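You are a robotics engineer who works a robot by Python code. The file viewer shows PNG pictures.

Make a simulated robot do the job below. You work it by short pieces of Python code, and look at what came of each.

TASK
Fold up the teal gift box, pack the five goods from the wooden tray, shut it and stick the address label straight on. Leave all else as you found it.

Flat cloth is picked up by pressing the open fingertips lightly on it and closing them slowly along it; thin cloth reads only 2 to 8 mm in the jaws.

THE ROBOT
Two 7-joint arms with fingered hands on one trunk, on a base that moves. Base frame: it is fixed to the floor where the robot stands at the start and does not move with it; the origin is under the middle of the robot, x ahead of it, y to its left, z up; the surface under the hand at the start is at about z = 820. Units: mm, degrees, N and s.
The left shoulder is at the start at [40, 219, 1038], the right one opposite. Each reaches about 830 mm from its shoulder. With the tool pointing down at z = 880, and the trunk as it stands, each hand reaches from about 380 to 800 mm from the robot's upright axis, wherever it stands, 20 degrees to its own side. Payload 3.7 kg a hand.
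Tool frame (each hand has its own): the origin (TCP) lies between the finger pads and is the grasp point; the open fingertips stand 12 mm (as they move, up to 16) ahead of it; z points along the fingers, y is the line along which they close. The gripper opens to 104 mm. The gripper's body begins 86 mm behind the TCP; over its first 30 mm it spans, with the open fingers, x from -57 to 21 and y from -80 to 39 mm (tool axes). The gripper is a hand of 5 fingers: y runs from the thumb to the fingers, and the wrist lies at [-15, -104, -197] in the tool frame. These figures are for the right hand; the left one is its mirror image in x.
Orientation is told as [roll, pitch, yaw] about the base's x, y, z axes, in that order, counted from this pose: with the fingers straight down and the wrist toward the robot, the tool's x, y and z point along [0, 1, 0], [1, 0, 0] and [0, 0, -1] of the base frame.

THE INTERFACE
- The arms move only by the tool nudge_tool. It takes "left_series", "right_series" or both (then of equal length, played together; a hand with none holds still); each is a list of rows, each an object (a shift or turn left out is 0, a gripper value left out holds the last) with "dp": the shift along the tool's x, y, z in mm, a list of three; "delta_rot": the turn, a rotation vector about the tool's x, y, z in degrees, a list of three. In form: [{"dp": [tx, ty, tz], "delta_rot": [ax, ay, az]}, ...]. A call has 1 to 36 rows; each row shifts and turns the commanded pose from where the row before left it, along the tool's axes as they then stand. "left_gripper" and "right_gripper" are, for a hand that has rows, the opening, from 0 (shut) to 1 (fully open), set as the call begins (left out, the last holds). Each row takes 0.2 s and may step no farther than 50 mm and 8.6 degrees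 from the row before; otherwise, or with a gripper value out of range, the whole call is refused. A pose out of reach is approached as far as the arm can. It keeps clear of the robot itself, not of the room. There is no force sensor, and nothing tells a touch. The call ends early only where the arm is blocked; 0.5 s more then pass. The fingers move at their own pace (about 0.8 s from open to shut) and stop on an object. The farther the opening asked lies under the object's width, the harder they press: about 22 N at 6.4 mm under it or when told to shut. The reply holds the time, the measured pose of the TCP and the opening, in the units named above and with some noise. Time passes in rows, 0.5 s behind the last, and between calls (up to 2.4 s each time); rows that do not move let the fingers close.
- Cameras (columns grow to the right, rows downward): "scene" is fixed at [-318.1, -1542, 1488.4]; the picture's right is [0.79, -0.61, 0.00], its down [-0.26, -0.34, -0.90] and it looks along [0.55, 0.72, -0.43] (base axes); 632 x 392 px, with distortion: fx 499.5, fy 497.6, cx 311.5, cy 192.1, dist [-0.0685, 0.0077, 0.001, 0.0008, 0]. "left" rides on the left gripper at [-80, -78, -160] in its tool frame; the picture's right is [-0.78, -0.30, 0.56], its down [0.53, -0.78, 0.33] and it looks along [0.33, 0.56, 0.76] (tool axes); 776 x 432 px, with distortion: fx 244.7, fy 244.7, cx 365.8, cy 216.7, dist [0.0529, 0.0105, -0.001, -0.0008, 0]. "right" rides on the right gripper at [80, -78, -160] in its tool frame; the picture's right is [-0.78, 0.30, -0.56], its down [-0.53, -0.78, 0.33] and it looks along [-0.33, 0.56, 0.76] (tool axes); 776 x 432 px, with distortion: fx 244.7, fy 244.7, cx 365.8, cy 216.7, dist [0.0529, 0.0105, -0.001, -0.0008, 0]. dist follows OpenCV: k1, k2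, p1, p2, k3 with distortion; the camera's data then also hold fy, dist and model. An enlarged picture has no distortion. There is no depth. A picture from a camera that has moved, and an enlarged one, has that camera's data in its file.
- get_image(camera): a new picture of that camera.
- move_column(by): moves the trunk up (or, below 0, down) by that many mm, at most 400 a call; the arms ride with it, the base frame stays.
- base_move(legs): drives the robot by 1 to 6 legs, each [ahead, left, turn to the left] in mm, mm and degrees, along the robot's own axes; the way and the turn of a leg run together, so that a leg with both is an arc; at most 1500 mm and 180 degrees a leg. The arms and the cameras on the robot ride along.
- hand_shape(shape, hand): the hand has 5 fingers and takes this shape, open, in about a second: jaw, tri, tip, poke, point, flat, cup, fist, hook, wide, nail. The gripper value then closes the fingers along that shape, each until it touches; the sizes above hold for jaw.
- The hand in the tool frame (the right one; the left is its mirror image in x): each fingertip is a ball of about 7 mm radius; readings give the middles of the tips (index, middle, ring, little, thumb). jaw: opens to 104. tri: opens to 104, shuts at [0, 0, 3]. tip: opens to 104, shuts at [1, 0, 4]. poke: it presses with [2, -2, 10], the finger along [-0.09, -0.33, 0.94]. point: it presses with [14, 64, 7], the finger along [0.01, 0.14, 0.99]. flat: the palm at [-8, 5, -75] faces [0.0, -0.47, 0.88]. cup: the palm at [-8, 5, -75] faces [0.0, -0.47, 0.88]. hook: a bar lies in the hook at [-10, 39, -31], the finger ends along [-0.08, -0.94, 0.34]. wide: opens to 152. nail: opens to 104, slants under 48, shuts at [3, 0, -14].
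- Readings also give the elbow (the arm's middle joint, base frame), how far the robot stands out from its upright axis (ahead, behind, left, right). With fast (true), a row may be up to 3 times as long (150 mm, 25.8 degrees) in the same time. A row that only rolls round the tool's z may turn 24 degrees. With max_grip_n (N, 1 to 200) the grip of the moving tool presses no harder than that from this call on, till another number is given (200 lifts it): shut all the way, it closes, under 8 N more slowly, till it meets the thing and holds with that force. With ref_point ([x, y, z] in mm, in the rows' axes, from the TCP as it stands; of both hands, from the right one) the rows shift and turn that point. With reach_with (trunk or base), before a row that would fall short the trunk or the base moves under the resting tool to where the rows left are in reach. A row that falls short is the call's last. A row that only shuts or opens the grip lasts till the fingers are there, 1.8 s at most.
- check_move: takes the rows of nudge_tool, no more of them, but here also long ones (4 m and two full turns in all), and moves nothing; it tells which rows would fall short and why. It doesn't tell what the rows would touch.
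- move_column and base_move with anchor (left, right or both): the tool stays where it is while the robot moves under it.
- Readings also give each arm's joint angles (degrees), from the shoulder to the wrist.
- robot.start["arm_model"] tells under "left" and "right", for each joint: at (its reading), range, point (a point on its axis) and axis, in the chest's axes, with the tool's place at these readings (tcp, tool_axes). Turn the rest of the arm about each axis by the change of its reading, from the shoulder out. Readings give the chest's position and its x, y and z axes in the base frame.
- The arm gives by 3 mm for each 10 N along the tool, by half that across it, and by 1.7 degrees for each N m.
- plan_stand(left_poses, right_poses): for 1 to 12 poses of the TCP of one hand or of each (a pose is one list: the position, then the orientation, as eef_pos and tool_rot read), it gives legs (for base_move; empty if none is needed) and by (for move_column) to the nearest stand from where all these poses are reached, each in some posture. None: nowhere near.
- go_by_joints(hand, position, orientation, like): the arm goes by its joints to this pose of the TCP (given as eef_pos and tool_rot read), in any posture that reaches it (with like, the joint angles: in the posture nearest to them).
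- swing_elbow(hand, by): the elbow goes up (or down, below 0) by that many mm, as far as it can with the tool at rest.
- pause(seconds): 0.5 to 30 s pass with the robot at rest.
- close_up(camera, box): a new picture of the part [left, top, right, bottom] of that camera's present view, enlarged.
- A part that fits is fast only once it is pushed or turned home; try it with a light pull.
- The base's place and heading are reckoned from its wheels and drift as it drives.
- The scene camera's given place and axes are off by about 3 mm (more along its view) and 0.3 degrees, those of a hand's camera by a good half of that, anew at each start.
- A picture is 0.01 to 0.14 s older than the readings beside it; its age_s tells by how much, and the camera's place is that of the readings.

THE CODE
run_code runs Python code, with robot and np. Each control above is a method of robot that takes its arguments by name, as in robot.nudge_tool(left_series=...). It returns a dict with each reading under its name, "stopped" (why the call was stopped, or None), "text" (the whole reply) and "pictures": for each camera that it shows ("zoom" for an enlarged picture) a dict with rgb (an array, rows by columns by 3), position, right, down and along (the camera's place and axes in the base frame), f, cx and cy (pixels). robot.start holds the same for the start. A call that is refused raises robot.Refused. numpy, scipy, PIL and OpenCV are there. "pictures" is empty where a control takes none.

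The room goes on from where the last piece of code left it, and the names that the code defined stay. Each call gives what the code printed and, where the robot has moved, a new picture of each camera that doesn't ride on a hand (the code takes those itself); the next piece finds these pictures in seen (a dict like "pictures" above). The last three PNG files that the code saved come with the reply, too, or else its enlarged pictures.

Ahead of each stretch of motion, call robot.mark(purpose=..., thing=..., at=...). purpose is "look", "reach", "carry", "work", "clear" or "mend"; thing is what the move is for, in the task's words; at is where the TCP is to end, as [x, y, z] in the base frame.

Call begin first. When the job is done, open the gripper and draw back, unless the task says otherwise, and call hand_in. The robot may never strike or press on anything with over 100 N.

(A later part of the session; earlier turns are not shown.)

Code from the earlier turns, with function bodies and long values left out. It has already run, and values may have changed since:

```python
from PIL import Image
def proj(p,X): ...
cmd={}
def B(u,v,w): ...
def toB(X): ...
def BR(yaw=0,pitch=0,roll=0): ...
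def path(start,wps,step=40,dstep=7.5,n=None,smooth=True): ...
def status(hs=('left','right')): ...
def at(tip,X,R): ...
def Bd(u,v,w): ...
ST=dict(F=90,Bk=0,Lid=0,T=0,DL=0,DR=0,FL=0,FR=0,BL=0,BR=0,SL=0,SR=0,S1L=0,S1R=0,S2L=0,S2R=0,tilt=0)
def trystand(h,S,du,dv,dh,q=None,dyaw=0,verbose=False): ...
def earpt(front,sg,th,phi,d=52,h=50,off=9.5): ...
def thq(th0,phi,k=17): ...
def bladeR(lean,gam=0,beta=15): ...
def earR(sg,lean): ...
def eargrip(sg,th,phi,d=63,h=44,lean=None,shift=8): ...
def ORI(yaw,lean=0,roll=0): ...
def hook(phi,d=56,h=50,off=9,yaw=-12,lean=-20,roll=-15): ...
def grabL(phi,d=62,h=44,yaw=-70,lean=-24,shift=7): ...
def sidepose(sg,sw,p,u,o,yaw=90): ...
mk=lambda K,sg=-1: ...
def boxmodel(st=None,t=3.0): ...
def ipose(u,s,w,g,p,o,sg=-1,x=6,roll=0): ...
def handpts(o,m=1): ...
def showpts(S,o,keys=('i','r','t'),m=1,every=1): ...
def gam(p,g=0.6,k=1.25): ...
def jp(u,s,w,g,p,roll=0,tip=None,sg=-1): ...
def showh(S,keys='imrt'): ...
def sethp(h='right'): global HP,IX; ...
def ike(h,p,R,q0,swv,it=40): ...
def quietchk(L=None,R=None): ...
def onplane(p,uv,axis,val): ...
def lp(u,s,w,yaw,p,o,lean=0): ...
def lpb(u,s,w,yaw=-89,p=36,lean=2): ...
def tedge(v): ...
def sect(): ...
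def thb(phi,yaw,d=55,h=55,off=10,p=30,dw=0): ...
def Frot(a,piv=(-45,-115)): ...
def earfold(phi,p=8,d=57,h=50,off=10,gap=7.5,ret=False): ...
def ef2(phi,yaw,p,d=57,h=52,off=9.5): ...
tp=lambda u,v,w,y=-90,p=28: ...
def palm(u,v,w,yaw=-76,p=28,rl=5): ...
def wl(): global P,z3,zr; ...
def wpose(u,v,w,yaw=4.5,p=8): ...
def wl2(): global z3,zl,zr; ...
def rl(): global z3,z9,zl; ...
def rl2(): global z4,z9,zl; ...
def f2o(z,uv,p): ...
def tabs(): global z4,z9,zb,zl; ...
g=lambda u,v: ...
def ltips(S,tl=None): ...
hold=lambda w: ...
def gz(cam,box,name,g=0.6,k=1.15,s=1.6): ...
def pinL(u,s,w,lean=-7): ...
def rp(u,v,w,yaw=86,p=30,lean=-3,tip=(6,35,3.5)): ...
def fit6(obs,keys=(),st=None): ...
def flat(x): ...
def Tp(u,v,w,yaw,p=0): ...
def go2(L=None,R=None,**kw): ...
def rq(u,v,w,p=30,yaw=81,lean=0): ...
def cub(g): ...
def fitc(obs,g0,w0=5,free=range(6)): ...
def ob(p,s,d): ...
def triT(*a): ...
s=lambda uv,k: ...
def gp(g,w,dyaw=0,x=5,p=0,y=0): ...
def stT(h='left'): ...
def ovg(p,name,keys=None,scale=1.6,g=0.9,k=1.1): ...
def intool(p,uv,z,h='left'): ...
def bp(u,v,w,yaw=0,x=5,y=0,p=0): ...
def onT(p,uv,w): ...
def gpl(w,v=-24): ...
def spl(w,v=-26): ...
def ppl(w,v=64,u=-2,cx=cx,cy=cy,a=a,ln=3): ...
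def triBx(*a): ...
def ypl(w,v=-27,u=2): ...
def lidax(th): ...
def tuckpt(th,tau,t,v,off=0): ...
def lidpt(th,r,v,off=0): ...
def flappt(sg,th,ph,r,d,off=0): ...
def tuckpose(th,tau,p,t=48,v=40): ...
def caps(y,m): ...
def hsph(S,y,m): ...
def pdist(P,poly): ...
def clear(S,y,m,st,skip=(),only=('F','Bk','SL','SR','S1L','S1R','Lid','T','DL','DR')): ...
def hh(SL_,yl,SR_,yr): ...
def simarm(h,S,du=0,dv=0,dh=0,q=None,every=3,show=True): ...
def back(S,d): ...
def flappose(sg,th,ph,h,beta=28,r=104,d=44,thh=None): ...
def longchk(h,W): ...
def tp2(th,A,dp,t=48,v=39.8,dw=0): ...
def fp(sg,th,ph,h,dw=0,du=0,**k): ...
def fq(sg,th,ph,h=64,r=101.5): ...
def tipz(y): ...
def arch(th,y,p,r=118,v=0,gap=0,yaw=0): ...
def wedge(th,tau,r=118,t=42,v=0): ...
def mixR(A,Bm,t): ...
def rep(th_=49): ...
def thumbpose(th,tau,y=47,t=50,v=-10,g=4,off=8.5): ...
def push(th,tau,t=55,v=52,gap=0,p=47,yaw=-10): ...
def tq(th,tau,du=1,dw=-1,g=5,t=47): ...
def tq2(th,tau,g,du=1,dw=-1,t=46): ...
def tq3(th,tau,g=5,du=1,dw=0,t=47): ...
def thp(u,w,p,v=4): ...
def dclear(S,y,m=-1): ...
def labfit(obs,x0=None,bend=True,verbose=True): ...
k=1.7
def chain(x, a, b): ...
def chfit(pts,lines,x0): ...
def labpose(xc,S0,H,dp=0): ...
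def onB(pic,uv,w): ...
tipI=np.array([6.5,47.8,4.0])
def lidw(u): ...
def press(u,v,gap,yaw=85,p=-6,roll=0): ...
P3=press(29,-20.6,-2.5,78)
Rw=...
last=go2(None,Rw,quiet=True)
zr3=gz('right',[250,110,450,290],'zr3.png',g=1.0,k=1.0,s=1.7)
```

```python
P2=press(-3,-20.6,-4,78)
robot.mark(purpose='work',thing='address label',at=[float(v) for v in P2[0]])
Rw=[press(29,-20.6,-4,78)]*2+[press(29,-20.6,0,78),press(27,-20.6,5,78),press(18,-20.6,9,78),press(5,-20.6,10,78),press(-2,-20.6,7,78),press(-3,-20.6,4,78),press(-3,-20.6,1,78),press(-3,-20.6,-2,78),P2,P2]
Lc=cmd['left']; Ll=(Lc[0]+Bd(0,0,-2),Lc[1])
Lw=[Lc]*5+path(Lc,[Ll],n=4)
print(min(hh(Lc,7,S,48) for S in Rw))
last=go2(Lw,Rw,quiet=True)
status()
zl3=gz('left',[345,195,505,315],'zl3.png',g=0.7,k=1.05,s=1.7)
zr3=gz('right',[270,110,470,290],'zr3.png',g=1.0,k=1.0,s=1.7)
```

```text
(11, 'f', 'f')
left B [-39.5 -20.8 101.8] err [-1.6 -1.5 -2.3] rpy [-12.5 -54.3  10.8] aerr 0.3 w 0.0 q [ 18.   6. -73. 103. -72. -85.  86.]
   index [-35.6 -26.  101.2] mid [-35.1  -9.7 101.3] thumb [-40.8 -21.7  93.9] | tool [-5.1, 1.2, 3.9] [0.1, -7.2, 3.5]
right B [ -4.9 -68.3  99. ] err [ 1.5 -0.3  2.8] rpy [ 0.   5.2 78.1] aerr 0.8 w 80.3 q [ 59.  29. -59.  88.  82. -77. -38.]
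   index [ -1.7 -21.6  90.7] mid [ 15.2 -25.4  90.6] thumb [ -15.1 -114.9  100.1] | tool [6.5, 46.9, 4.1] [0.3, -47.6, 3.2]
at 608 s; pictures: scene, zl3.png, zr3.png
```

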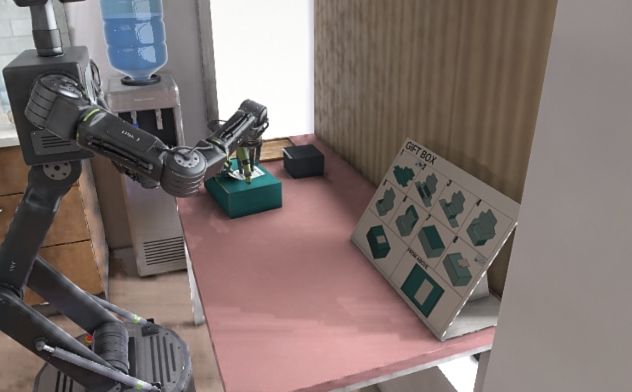

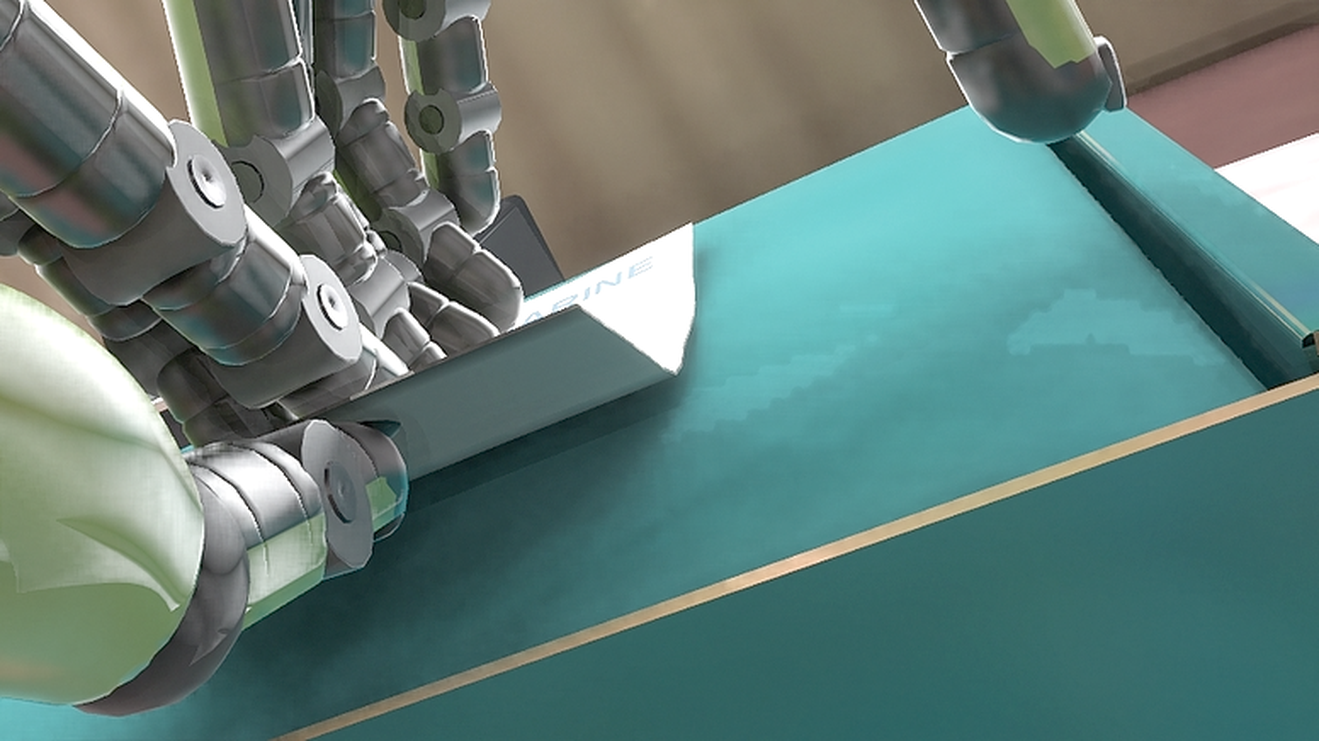

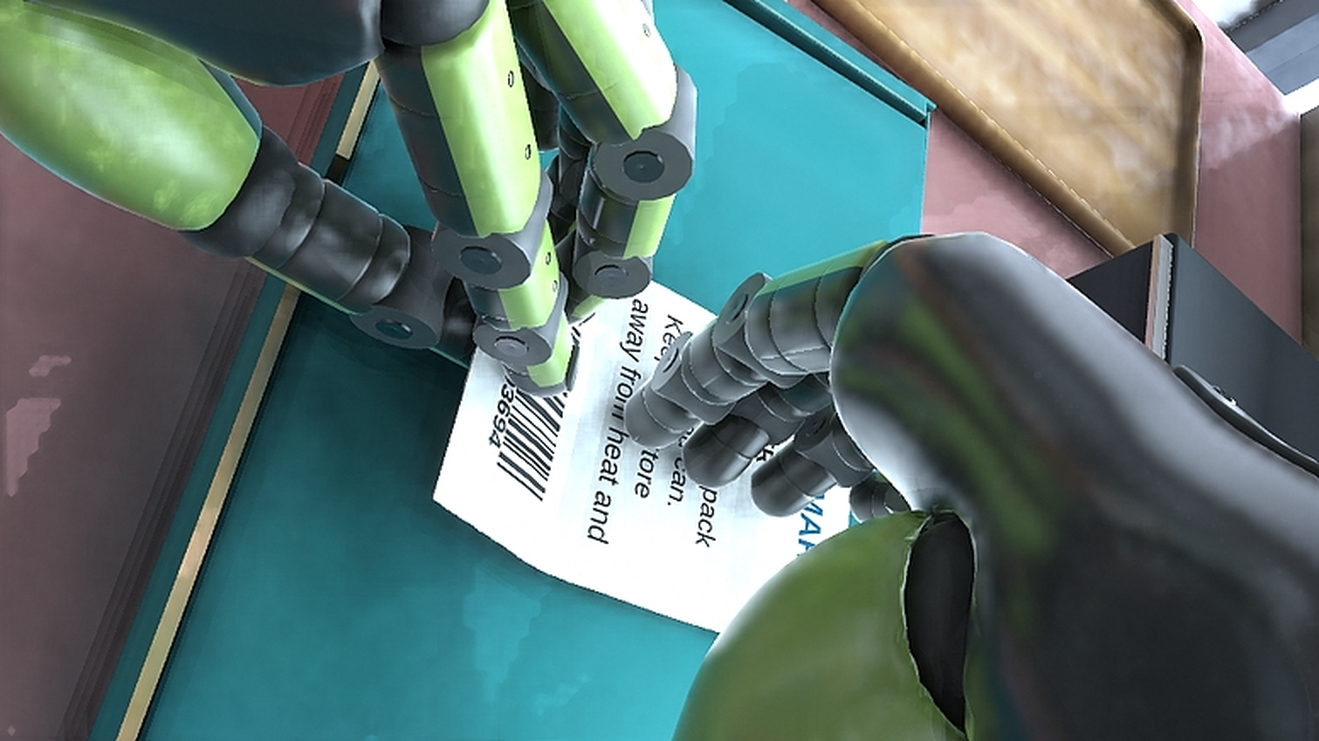

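```python
for n,uv in [('farR',(692,223)),('h2R?',(696,305)),('h1R',(677,374)),('nearR',(579,305))]:
    print(n,onplane(zl3,s(uv,k),1,-58.5).round(1))
zl4=gz('left',[420,225,470,285],'zl4.png',g=0.9,k=1.0,s=1.7)
ps=robot.get_image(camera='scene')['pictures']['scene']
c=proj(ps,B(0,-20,83)); print(c)
zs=gz('scene',[int(c[0]-35),int(c[1]-22),int(c[0]+35),int(c[1]+22)],'a_s.png',g=0.9,k=1.0,s=2)
zr4=gz('right',[320,200,430,330],'zr4.png',g=1.0,k=1.0,s=1.7)
```

```text
farR [ 43.9 -58.5  91.9]
h2R? [ 10.5 -58.5  86.8]
h1R [-25.3 -58.5  88.3]
nearR [-55.2 -58.5 107.6]
[237.9 173.5]
at 608 s; pictures: zl4.png, a_s.png, zr4.png
```

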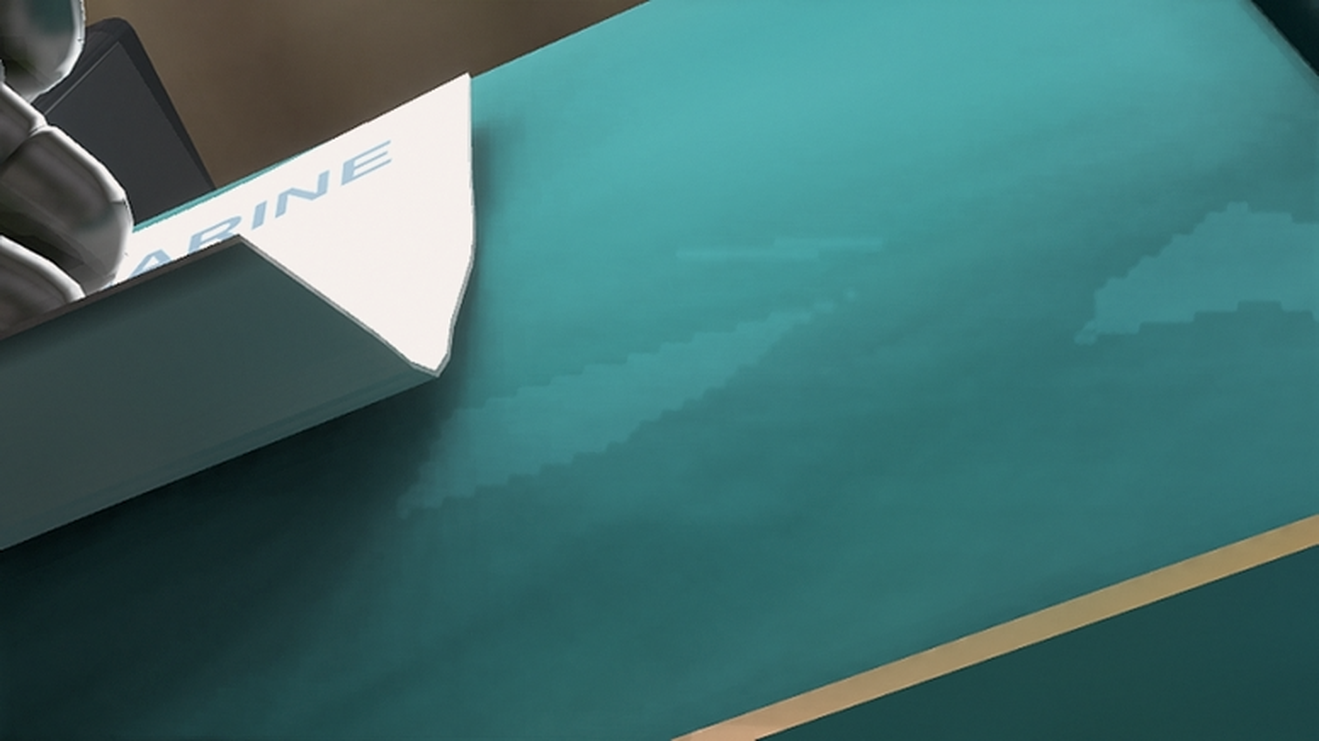

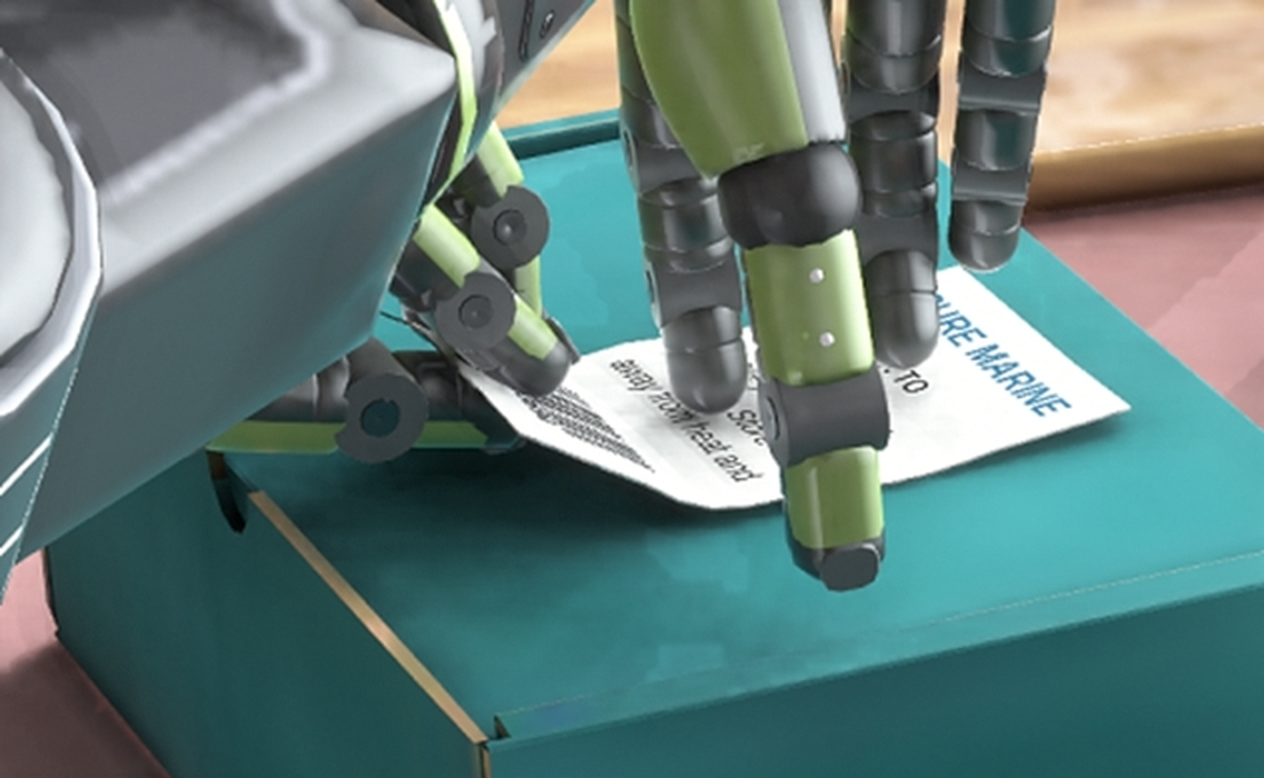

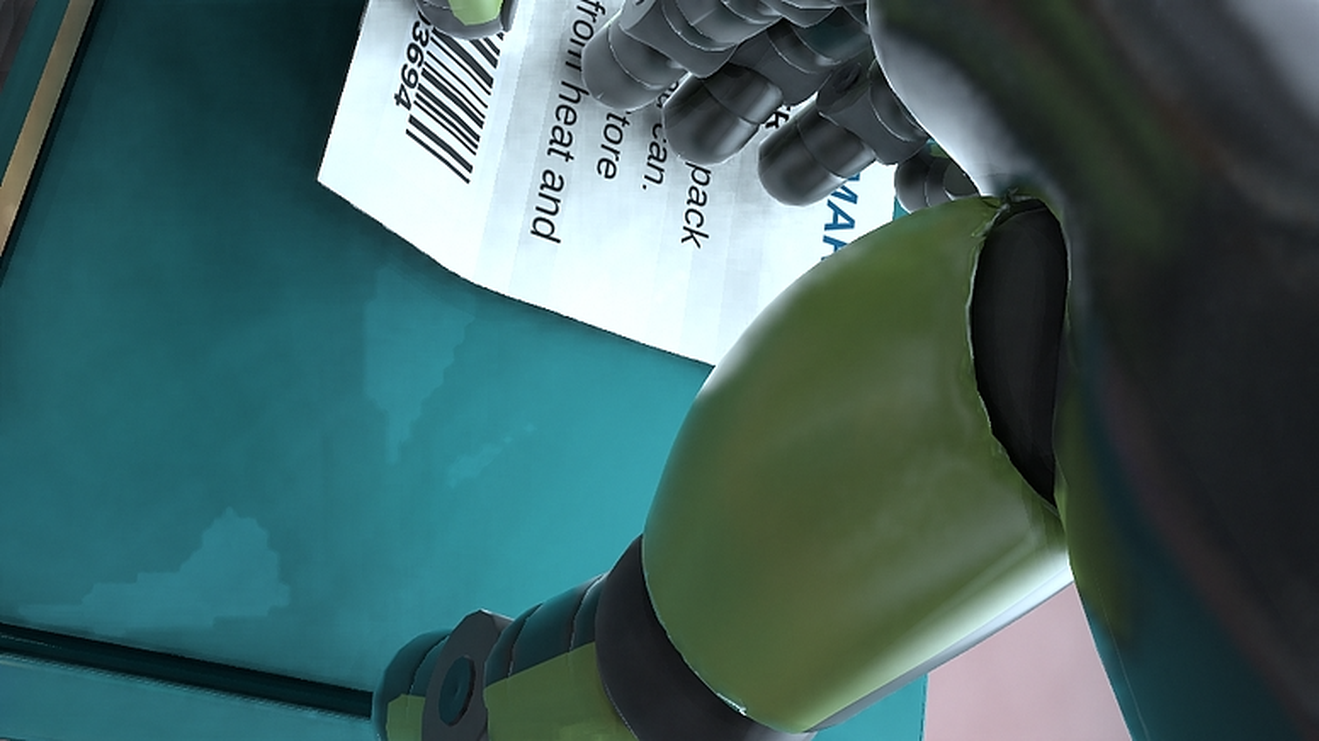

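```python
print('nearR',triBx((zl4,s((240,237),k)),(zr4,s((317,180),k))), triBx((zl4,s((240,237),k)),(zr4,s((317,180),k)),(zs,s((517,436),2))))
print('h1R',triBx((zl4,s((440,376),k)),(zr4,s((473,283),k))))
print('farR',triBx((zl4,s((468,74),k)),(zs,s((1131,408),2))))
print('edgeR',onB(zr4,s((715,366),k),84),onB(zr4,s((600,328),k),84))
print('edgeL',onB(zr3,s((660,283),k),84),onB(zr3,s((718,314),k),84))
for n,uv,w in [('back',(921,200),83.5),('backcorner',(928,125),83.5),('front',(135,735),82.5),('front2',(290,290),82.5)]: print(n,onB(zr3,s(uv,k),w))
for n,uv,w in [('back',(925,690),83.5),('ridge',(5,648),86),('ridge2',(370,715),86)]: print(n,onB(zr4,s(uv,k),w))
print('scene box corner',onB(zs,s((487,742),2),83), 'farL',onB(zs,s((960,265),2),89),'farR',onB(zs,s((1131,408),2),89))
```

```text
nearR (array([-48.9, -57.4, 106.3]), [0.6, 0.6]) (array([-41.9, -56.9, 101.1]), [4.2, 5.3, 6.0])
h1R (array([-16.3, -57.2,  85.6]), [0.6, 0.6])
farR (array([ 73.6, -55.1,  83. ]), [3.4, 3.4])
edgeR [ 28.7 -57.3  84. ] [  6.8 -57.6  84. ]
edgeL [-3.1 19.3 84. ] [14.2 19.  84. ]
back [77.9 90.2 83.5]
backcorner [ 78.2 119.7  83.5]
front [ -78.2 -103.9   82.5]
front2 [-80.  -20.3  82.5]
back [ 79.4 -97.5  83.5]
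ridge [ -63.1 -116.3   86. ]
ridge2 [ -17.1 -116.2   86. ]
scene box corner [ -71.7 -137.3   83. ] farL [64.4 -3.3 89. ] farR [ 65.  -76.1  89. ]
at 608 s; pictures: none, as the robot has not moved
```

```python
Lc=cmd['left']
Lend=(Lc[0]+Bd(-75,10,45),Lc[1])
robot.mark(purpose='clear',thing='address label',at=[float(v) for v in Lend[0]])
Lw=[(Lc[0]+Bd(*d),Lc[1]) for d in [(-1,0,3),(-5,0,6),(-11,0,10),(-18,0,14.5),(-27,0,20),(-40,2,28),(-56,6,37),(-69,9,43),(-75,10,45)]]
Rw=[press(-3,-20.6,-5,78),press(-3,-20.6,-6,78)]
last=go2(Lw,Rw,lg=0.05,quiet=True)
status()
zl3=gz('left',[380,230,500,320],'zl3.png',g=0.8,k=1.0,s=1.7)
zr3=gz('right',[270,130,470,310],'zr3.png',g=1.0,k=1.0,s=1.7)
zs=gz('scene',[int(c[0]-35),int(c[1]-22),int(c[0]+35),int(c[1]+22)],'a_s.png',g=0.9,k=1.0,s=2)
```

```text
left B [-114.6  -11.4  148. ] err [-1.6 -2.1 -1.1] rpy [-12.6 -54.3  11.1] aerr 0.2 w 8.1 q [ 13.   5. -79. 116. -79. -94.  75.]
   index [-105.6  -15.2  152.9] mid [-107.8   -0.1  151.3] thumb [-117.3  -13.1  141.6] | tool [-4.5, 8.7, 4.8] [-0.8, -6.9, 1.5]
right B [ -5.9 -67.6 101.2] err [0.5 0.5 7. ] rpy [ 0.2  4.5 78.2] aerr 1.5 w 82.2 q [ 59.  29. -59.  88.  83. -77. -39.]
   index [ -2.3 -19.   93.5] mid [ 14.4 -23.2  92.9] thumb [ -16.  -114.2  101.7] | tool [6.4, 48.7, 3.9] [0.3, -47.6, 3.2]
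at 611 s; pictures: scene, zl3.png, zr3.png, a_s.png
```

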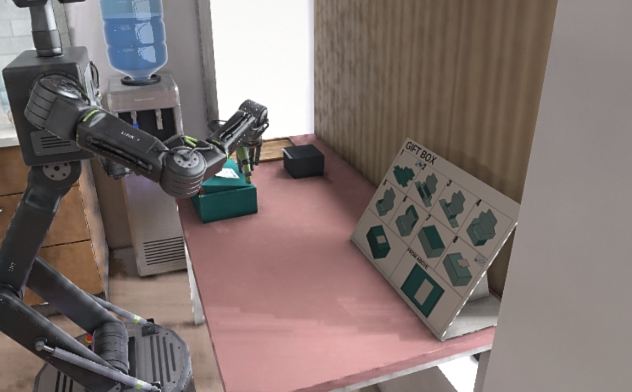

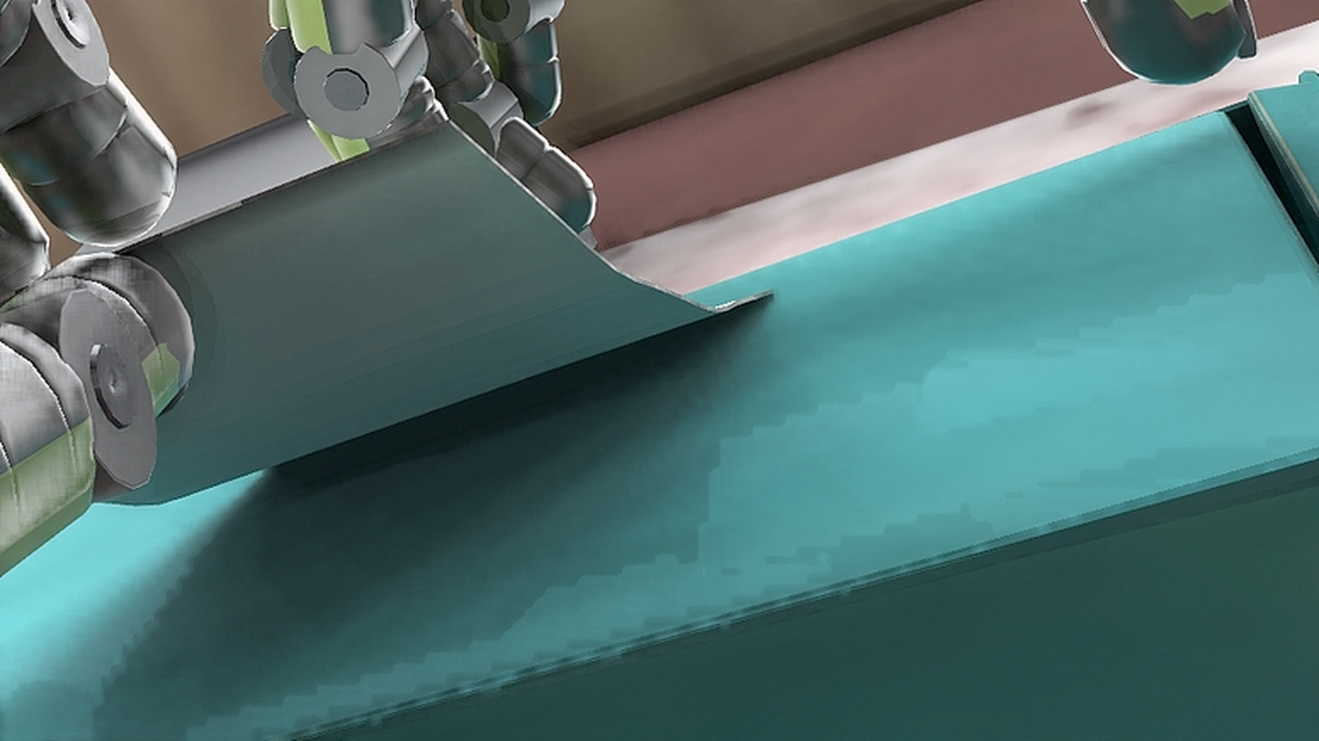

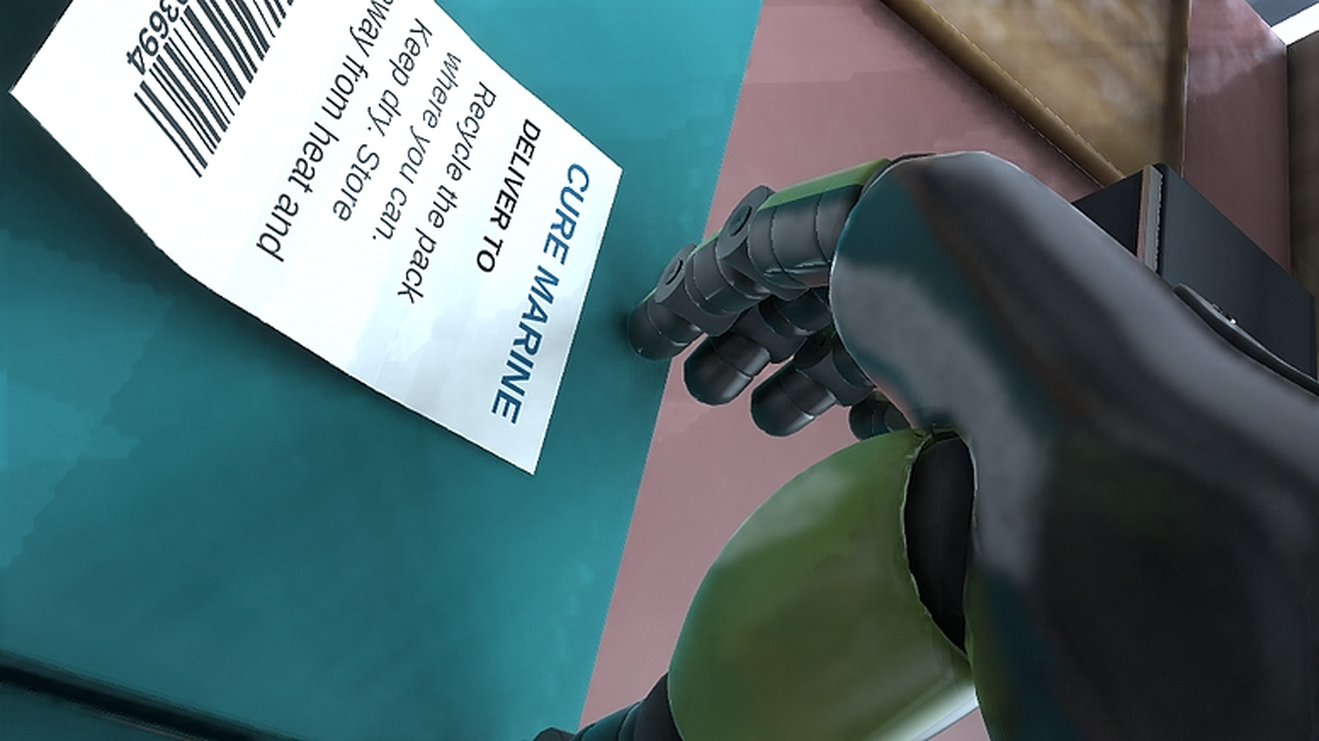

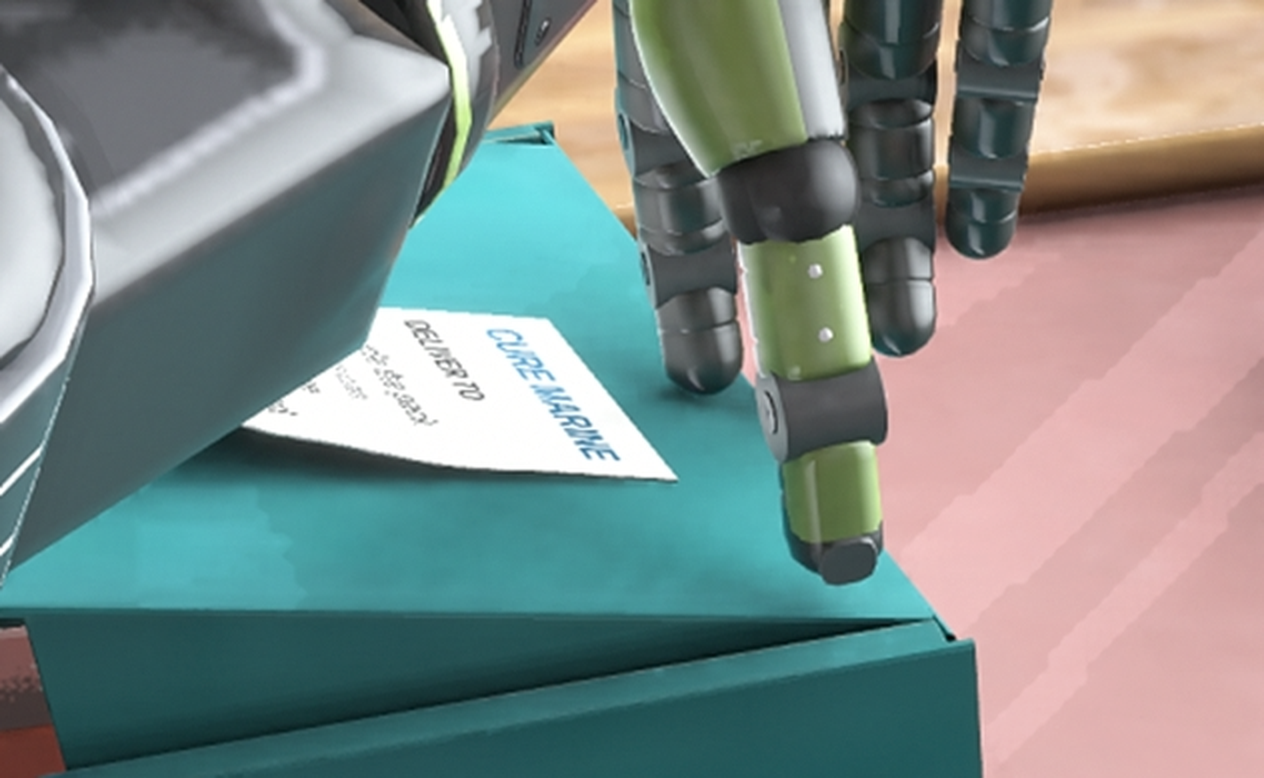

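```python
pl=robot.get_image(camera='left')['pictures']['left']; pr=robot.get_image(camera='right')['pictures']['right']
Image.fromarray(pl['rgb']).resize((1552,864),Image.LANCZOS).save('a_l.png')
Image.fromarray(pr['rgb']).resize((1552,864),Image.LANCZOS).save('a_r.png')
zs=gz('scene',[165,135,285,230],'a_s.png',g=0.8,k=1.0,s=2)
print(last['text'])
```

```text
t: 610.5
left_eef_pos: [231.7, -288.7, 968.0]
left_tool_rot: [-12.6, -54.3, 2.1]
left_width: 8.1
left_shape: wide
left_fingertips: [[-4.5, 8.7, 4.8], [10.7, 7.8, 3.0], [26.8, 7.2, -1.7], [42.9, 7.4, -12.4], [-0.8, -6.9, 1.5]]
left_joint angles: [13.0, 5.4, -79.2, 115.8, -78.7, -93.7, 74.9]
left_elbow: [73.8, 36.8, 901.0]
right_eef_pos: [330.3, -361.1, 921.2]
right_tool_rot: [0.2, 4.5, 69.2]
right_width: 82.2
right_shape: wide
right_fingertips: [[6.4, 48.7, 3.9], [-10.8, 48.1, 4.5], [-26.9, 48.2, -0.5], [-42.8, 49.3, -15.2], [0.3, -47.6, 3.2]]
right_joint angles: [59.1, 29.1, -58.8, 88.1, 82.6, -77.0, -39.0]
right_elbow: [54.6, -577.8, 1074.8]
left joints allow a turn about the tool's z of: [270.0, -30.0]
right joints allow a turn about the tool's z of: [200.0, -130.0]
trunk travel left (down, up): [-447.0, 24.0]
robot x, y, heading: [-109.6, -147.1, -18.0]
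stands out: [548.0, 310.0, 296.0, 438.0]
chest position: [-107.5, -148.5, 1208.8]
chest axes: [[0.9504, -0.311, -0.0004], [0.311, 0.9504, 0.0008], [0.0001, -0.0009, 1.0]]
at 611 s; pictures: a_l.png, a_r.png, a_s.png
```

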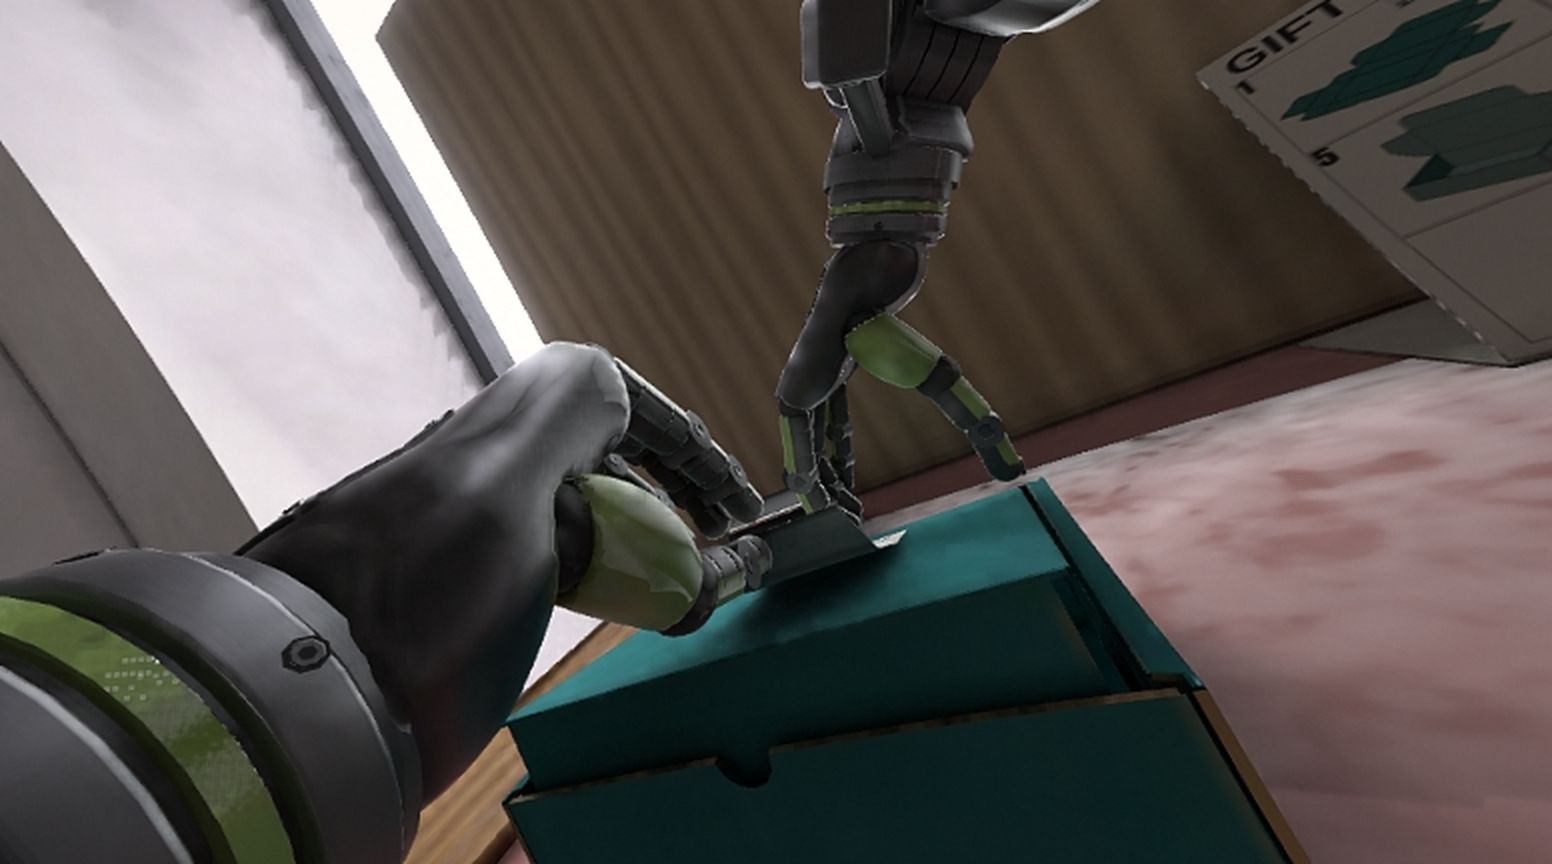

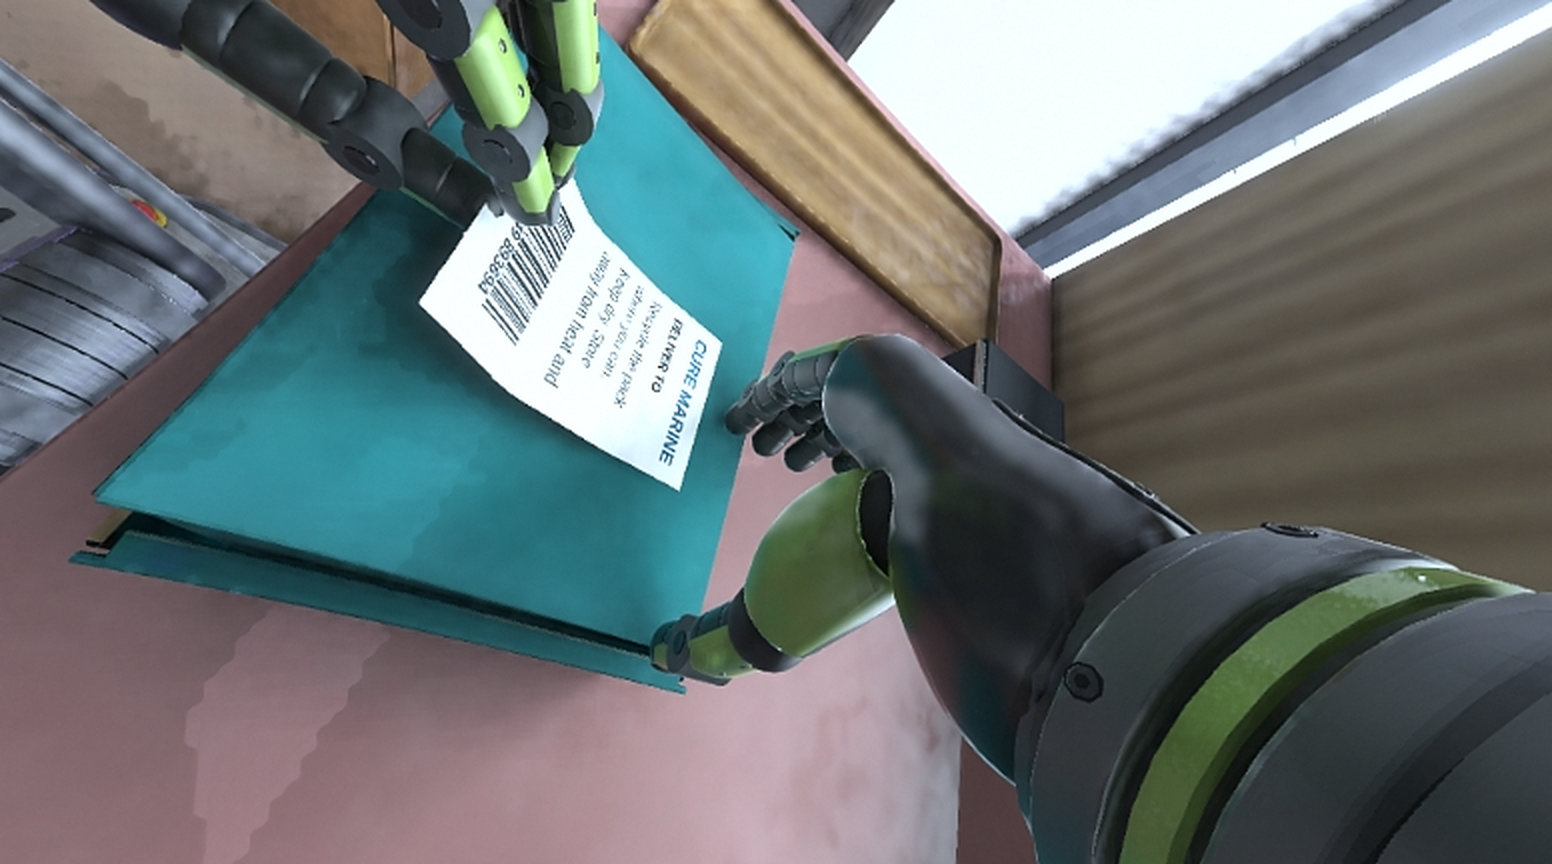

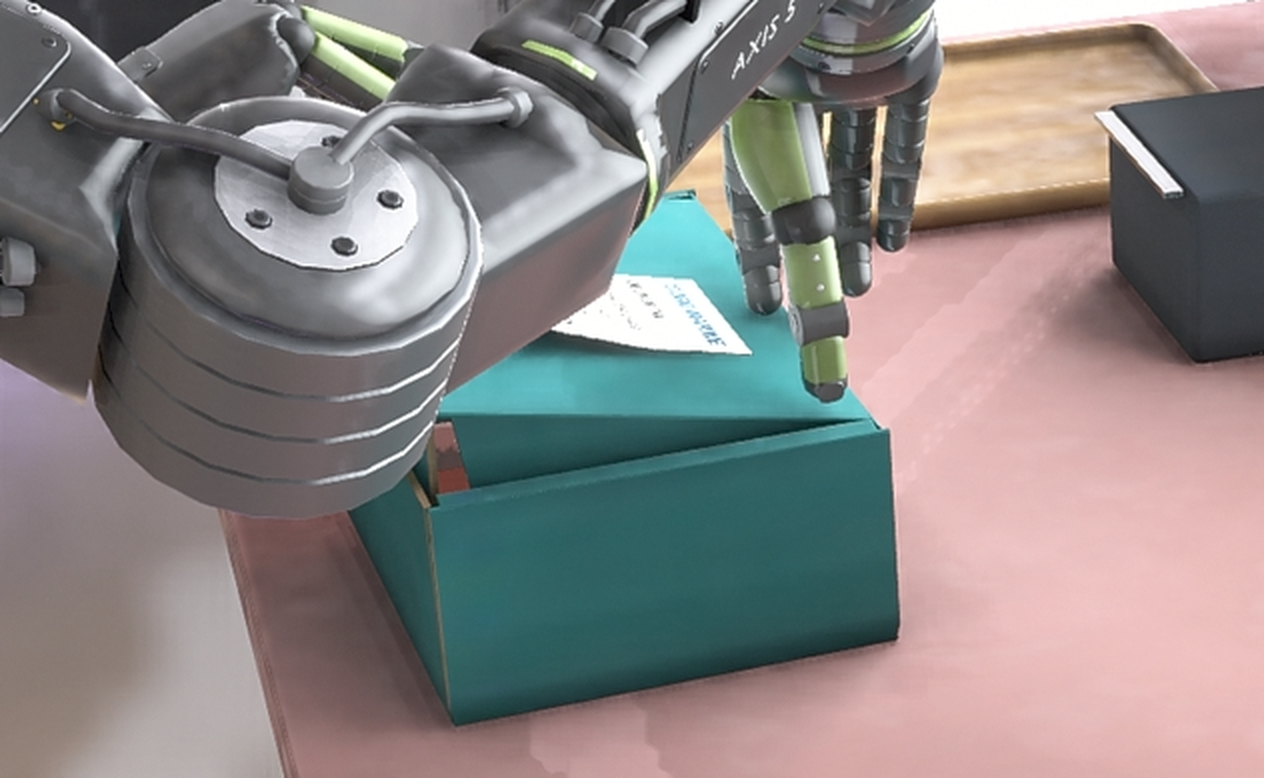

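```python
zl4=gz('left',[345,230,425,295],'zl4.png',g=0.6,k=1.15,s=1.7)
zr4=gz('right',[170,40,330,190],'zr4.png',g=0.9,k=1.0,s=1.7)
```

```text
at 611 s; pictures: zl4.png, zr4.png
```

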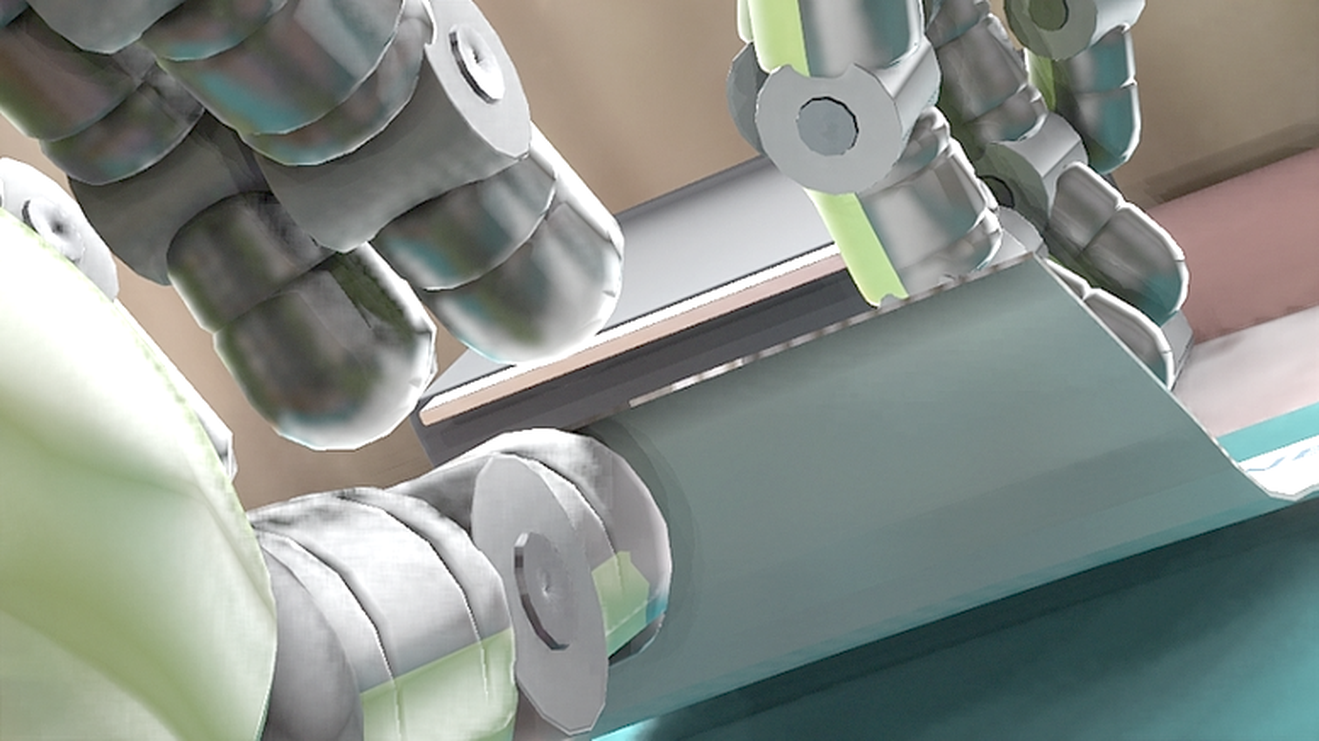

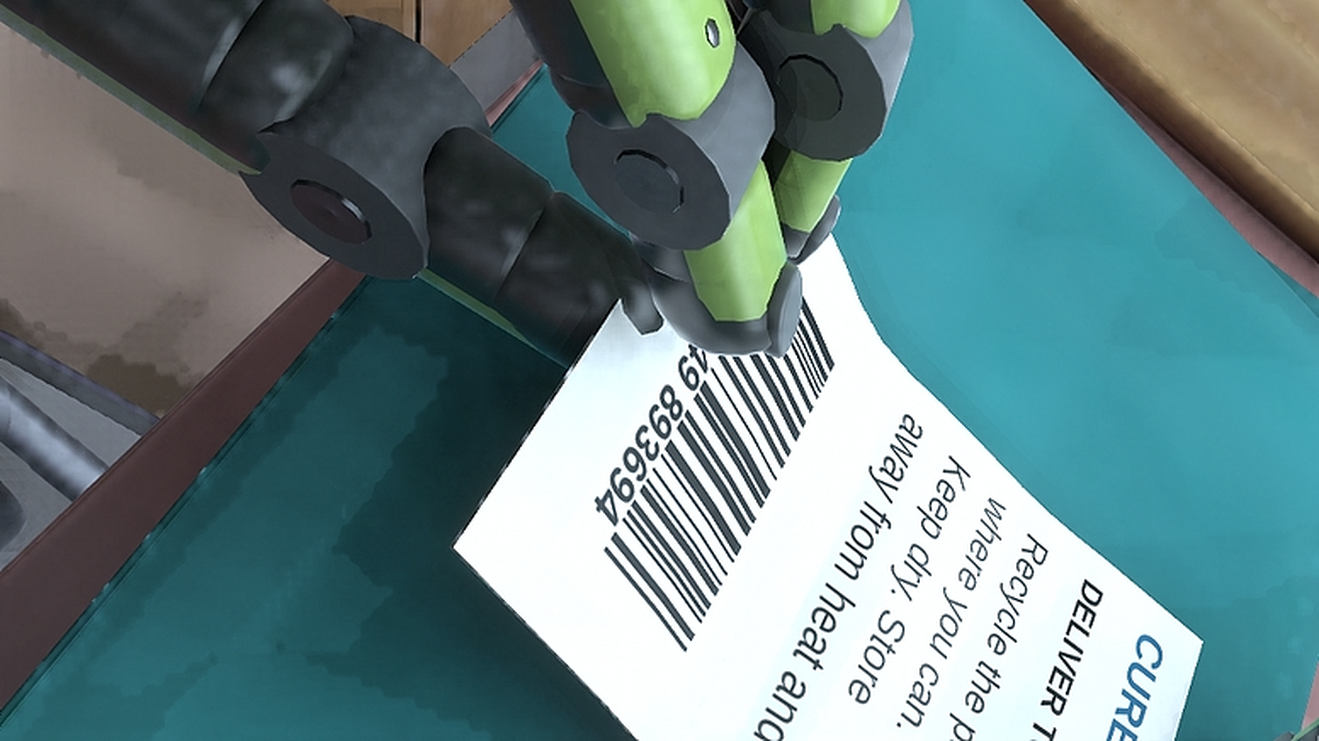

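```python
M=boxmodel(ST)
for n in ('Lid','F','SR','S1R','T','Bk'): print(n,M[n].round(0).tolist())
zr5=gz('right',[20,200,380,380],'zr5.png',g=0.8,k=1.1,s=1.7)
zl5=gz('left',[400,230,640,400],'zl5.png',g=0.55,k=1.2,s=1.7)
zr6=gz('right',[290,90,420,260],'zr6.png',g=0.9,k=1.0,s=1.7)
```

```text
Lid [[79.0, -115.0, 81.0], [-75.0, -115.0, 78.0], [-75.0, 115.0, 78.0], [79.0, 115.0, 81.0]]
F [[-78.0, -122.0, 2.0], [-78.0, -122.0, 83.0], [-78.0, -11.0, 83.0], [-78.0, 0.0, 72.0], [-78.0, 11.0, 83.0], [-78.0, 122.0, 83.0], [-78.0, 122.0, 2.0]]
SR [[-80.0, -124.0, 2.0], [-80.0, -125.0, 82.0], [80.0, -125.0, 82.0], [80.0, -124.0, 2.0]]
S1R [[-76.0, -126.0, 81.0], [-76.0, -119.0, 82.0], [76.0, -119.0, 82.0], [76.0, -126.0, 81.0]]
T [[-73.0, -112.0, 80.0], [-73.0, -112.0, 25.0], [-73.0, -106.0, 11.0], [-73.0, -92.0, 5.0], [-73.0, 92.0, 5.0], [-73.0, 106.0, 11.0], [-73.0, 112.0, 25.0], [-73.0, 112.0, 80.0]]
Bk [[78.0, -122.0, 2.0], [78.0, -122.0, 82.0], [78.0, 122.0, 82.0], [78.0, 122.0, 2.0]]
at 611 s; pictures: zr5.png, zl5.png, zr6.png
```

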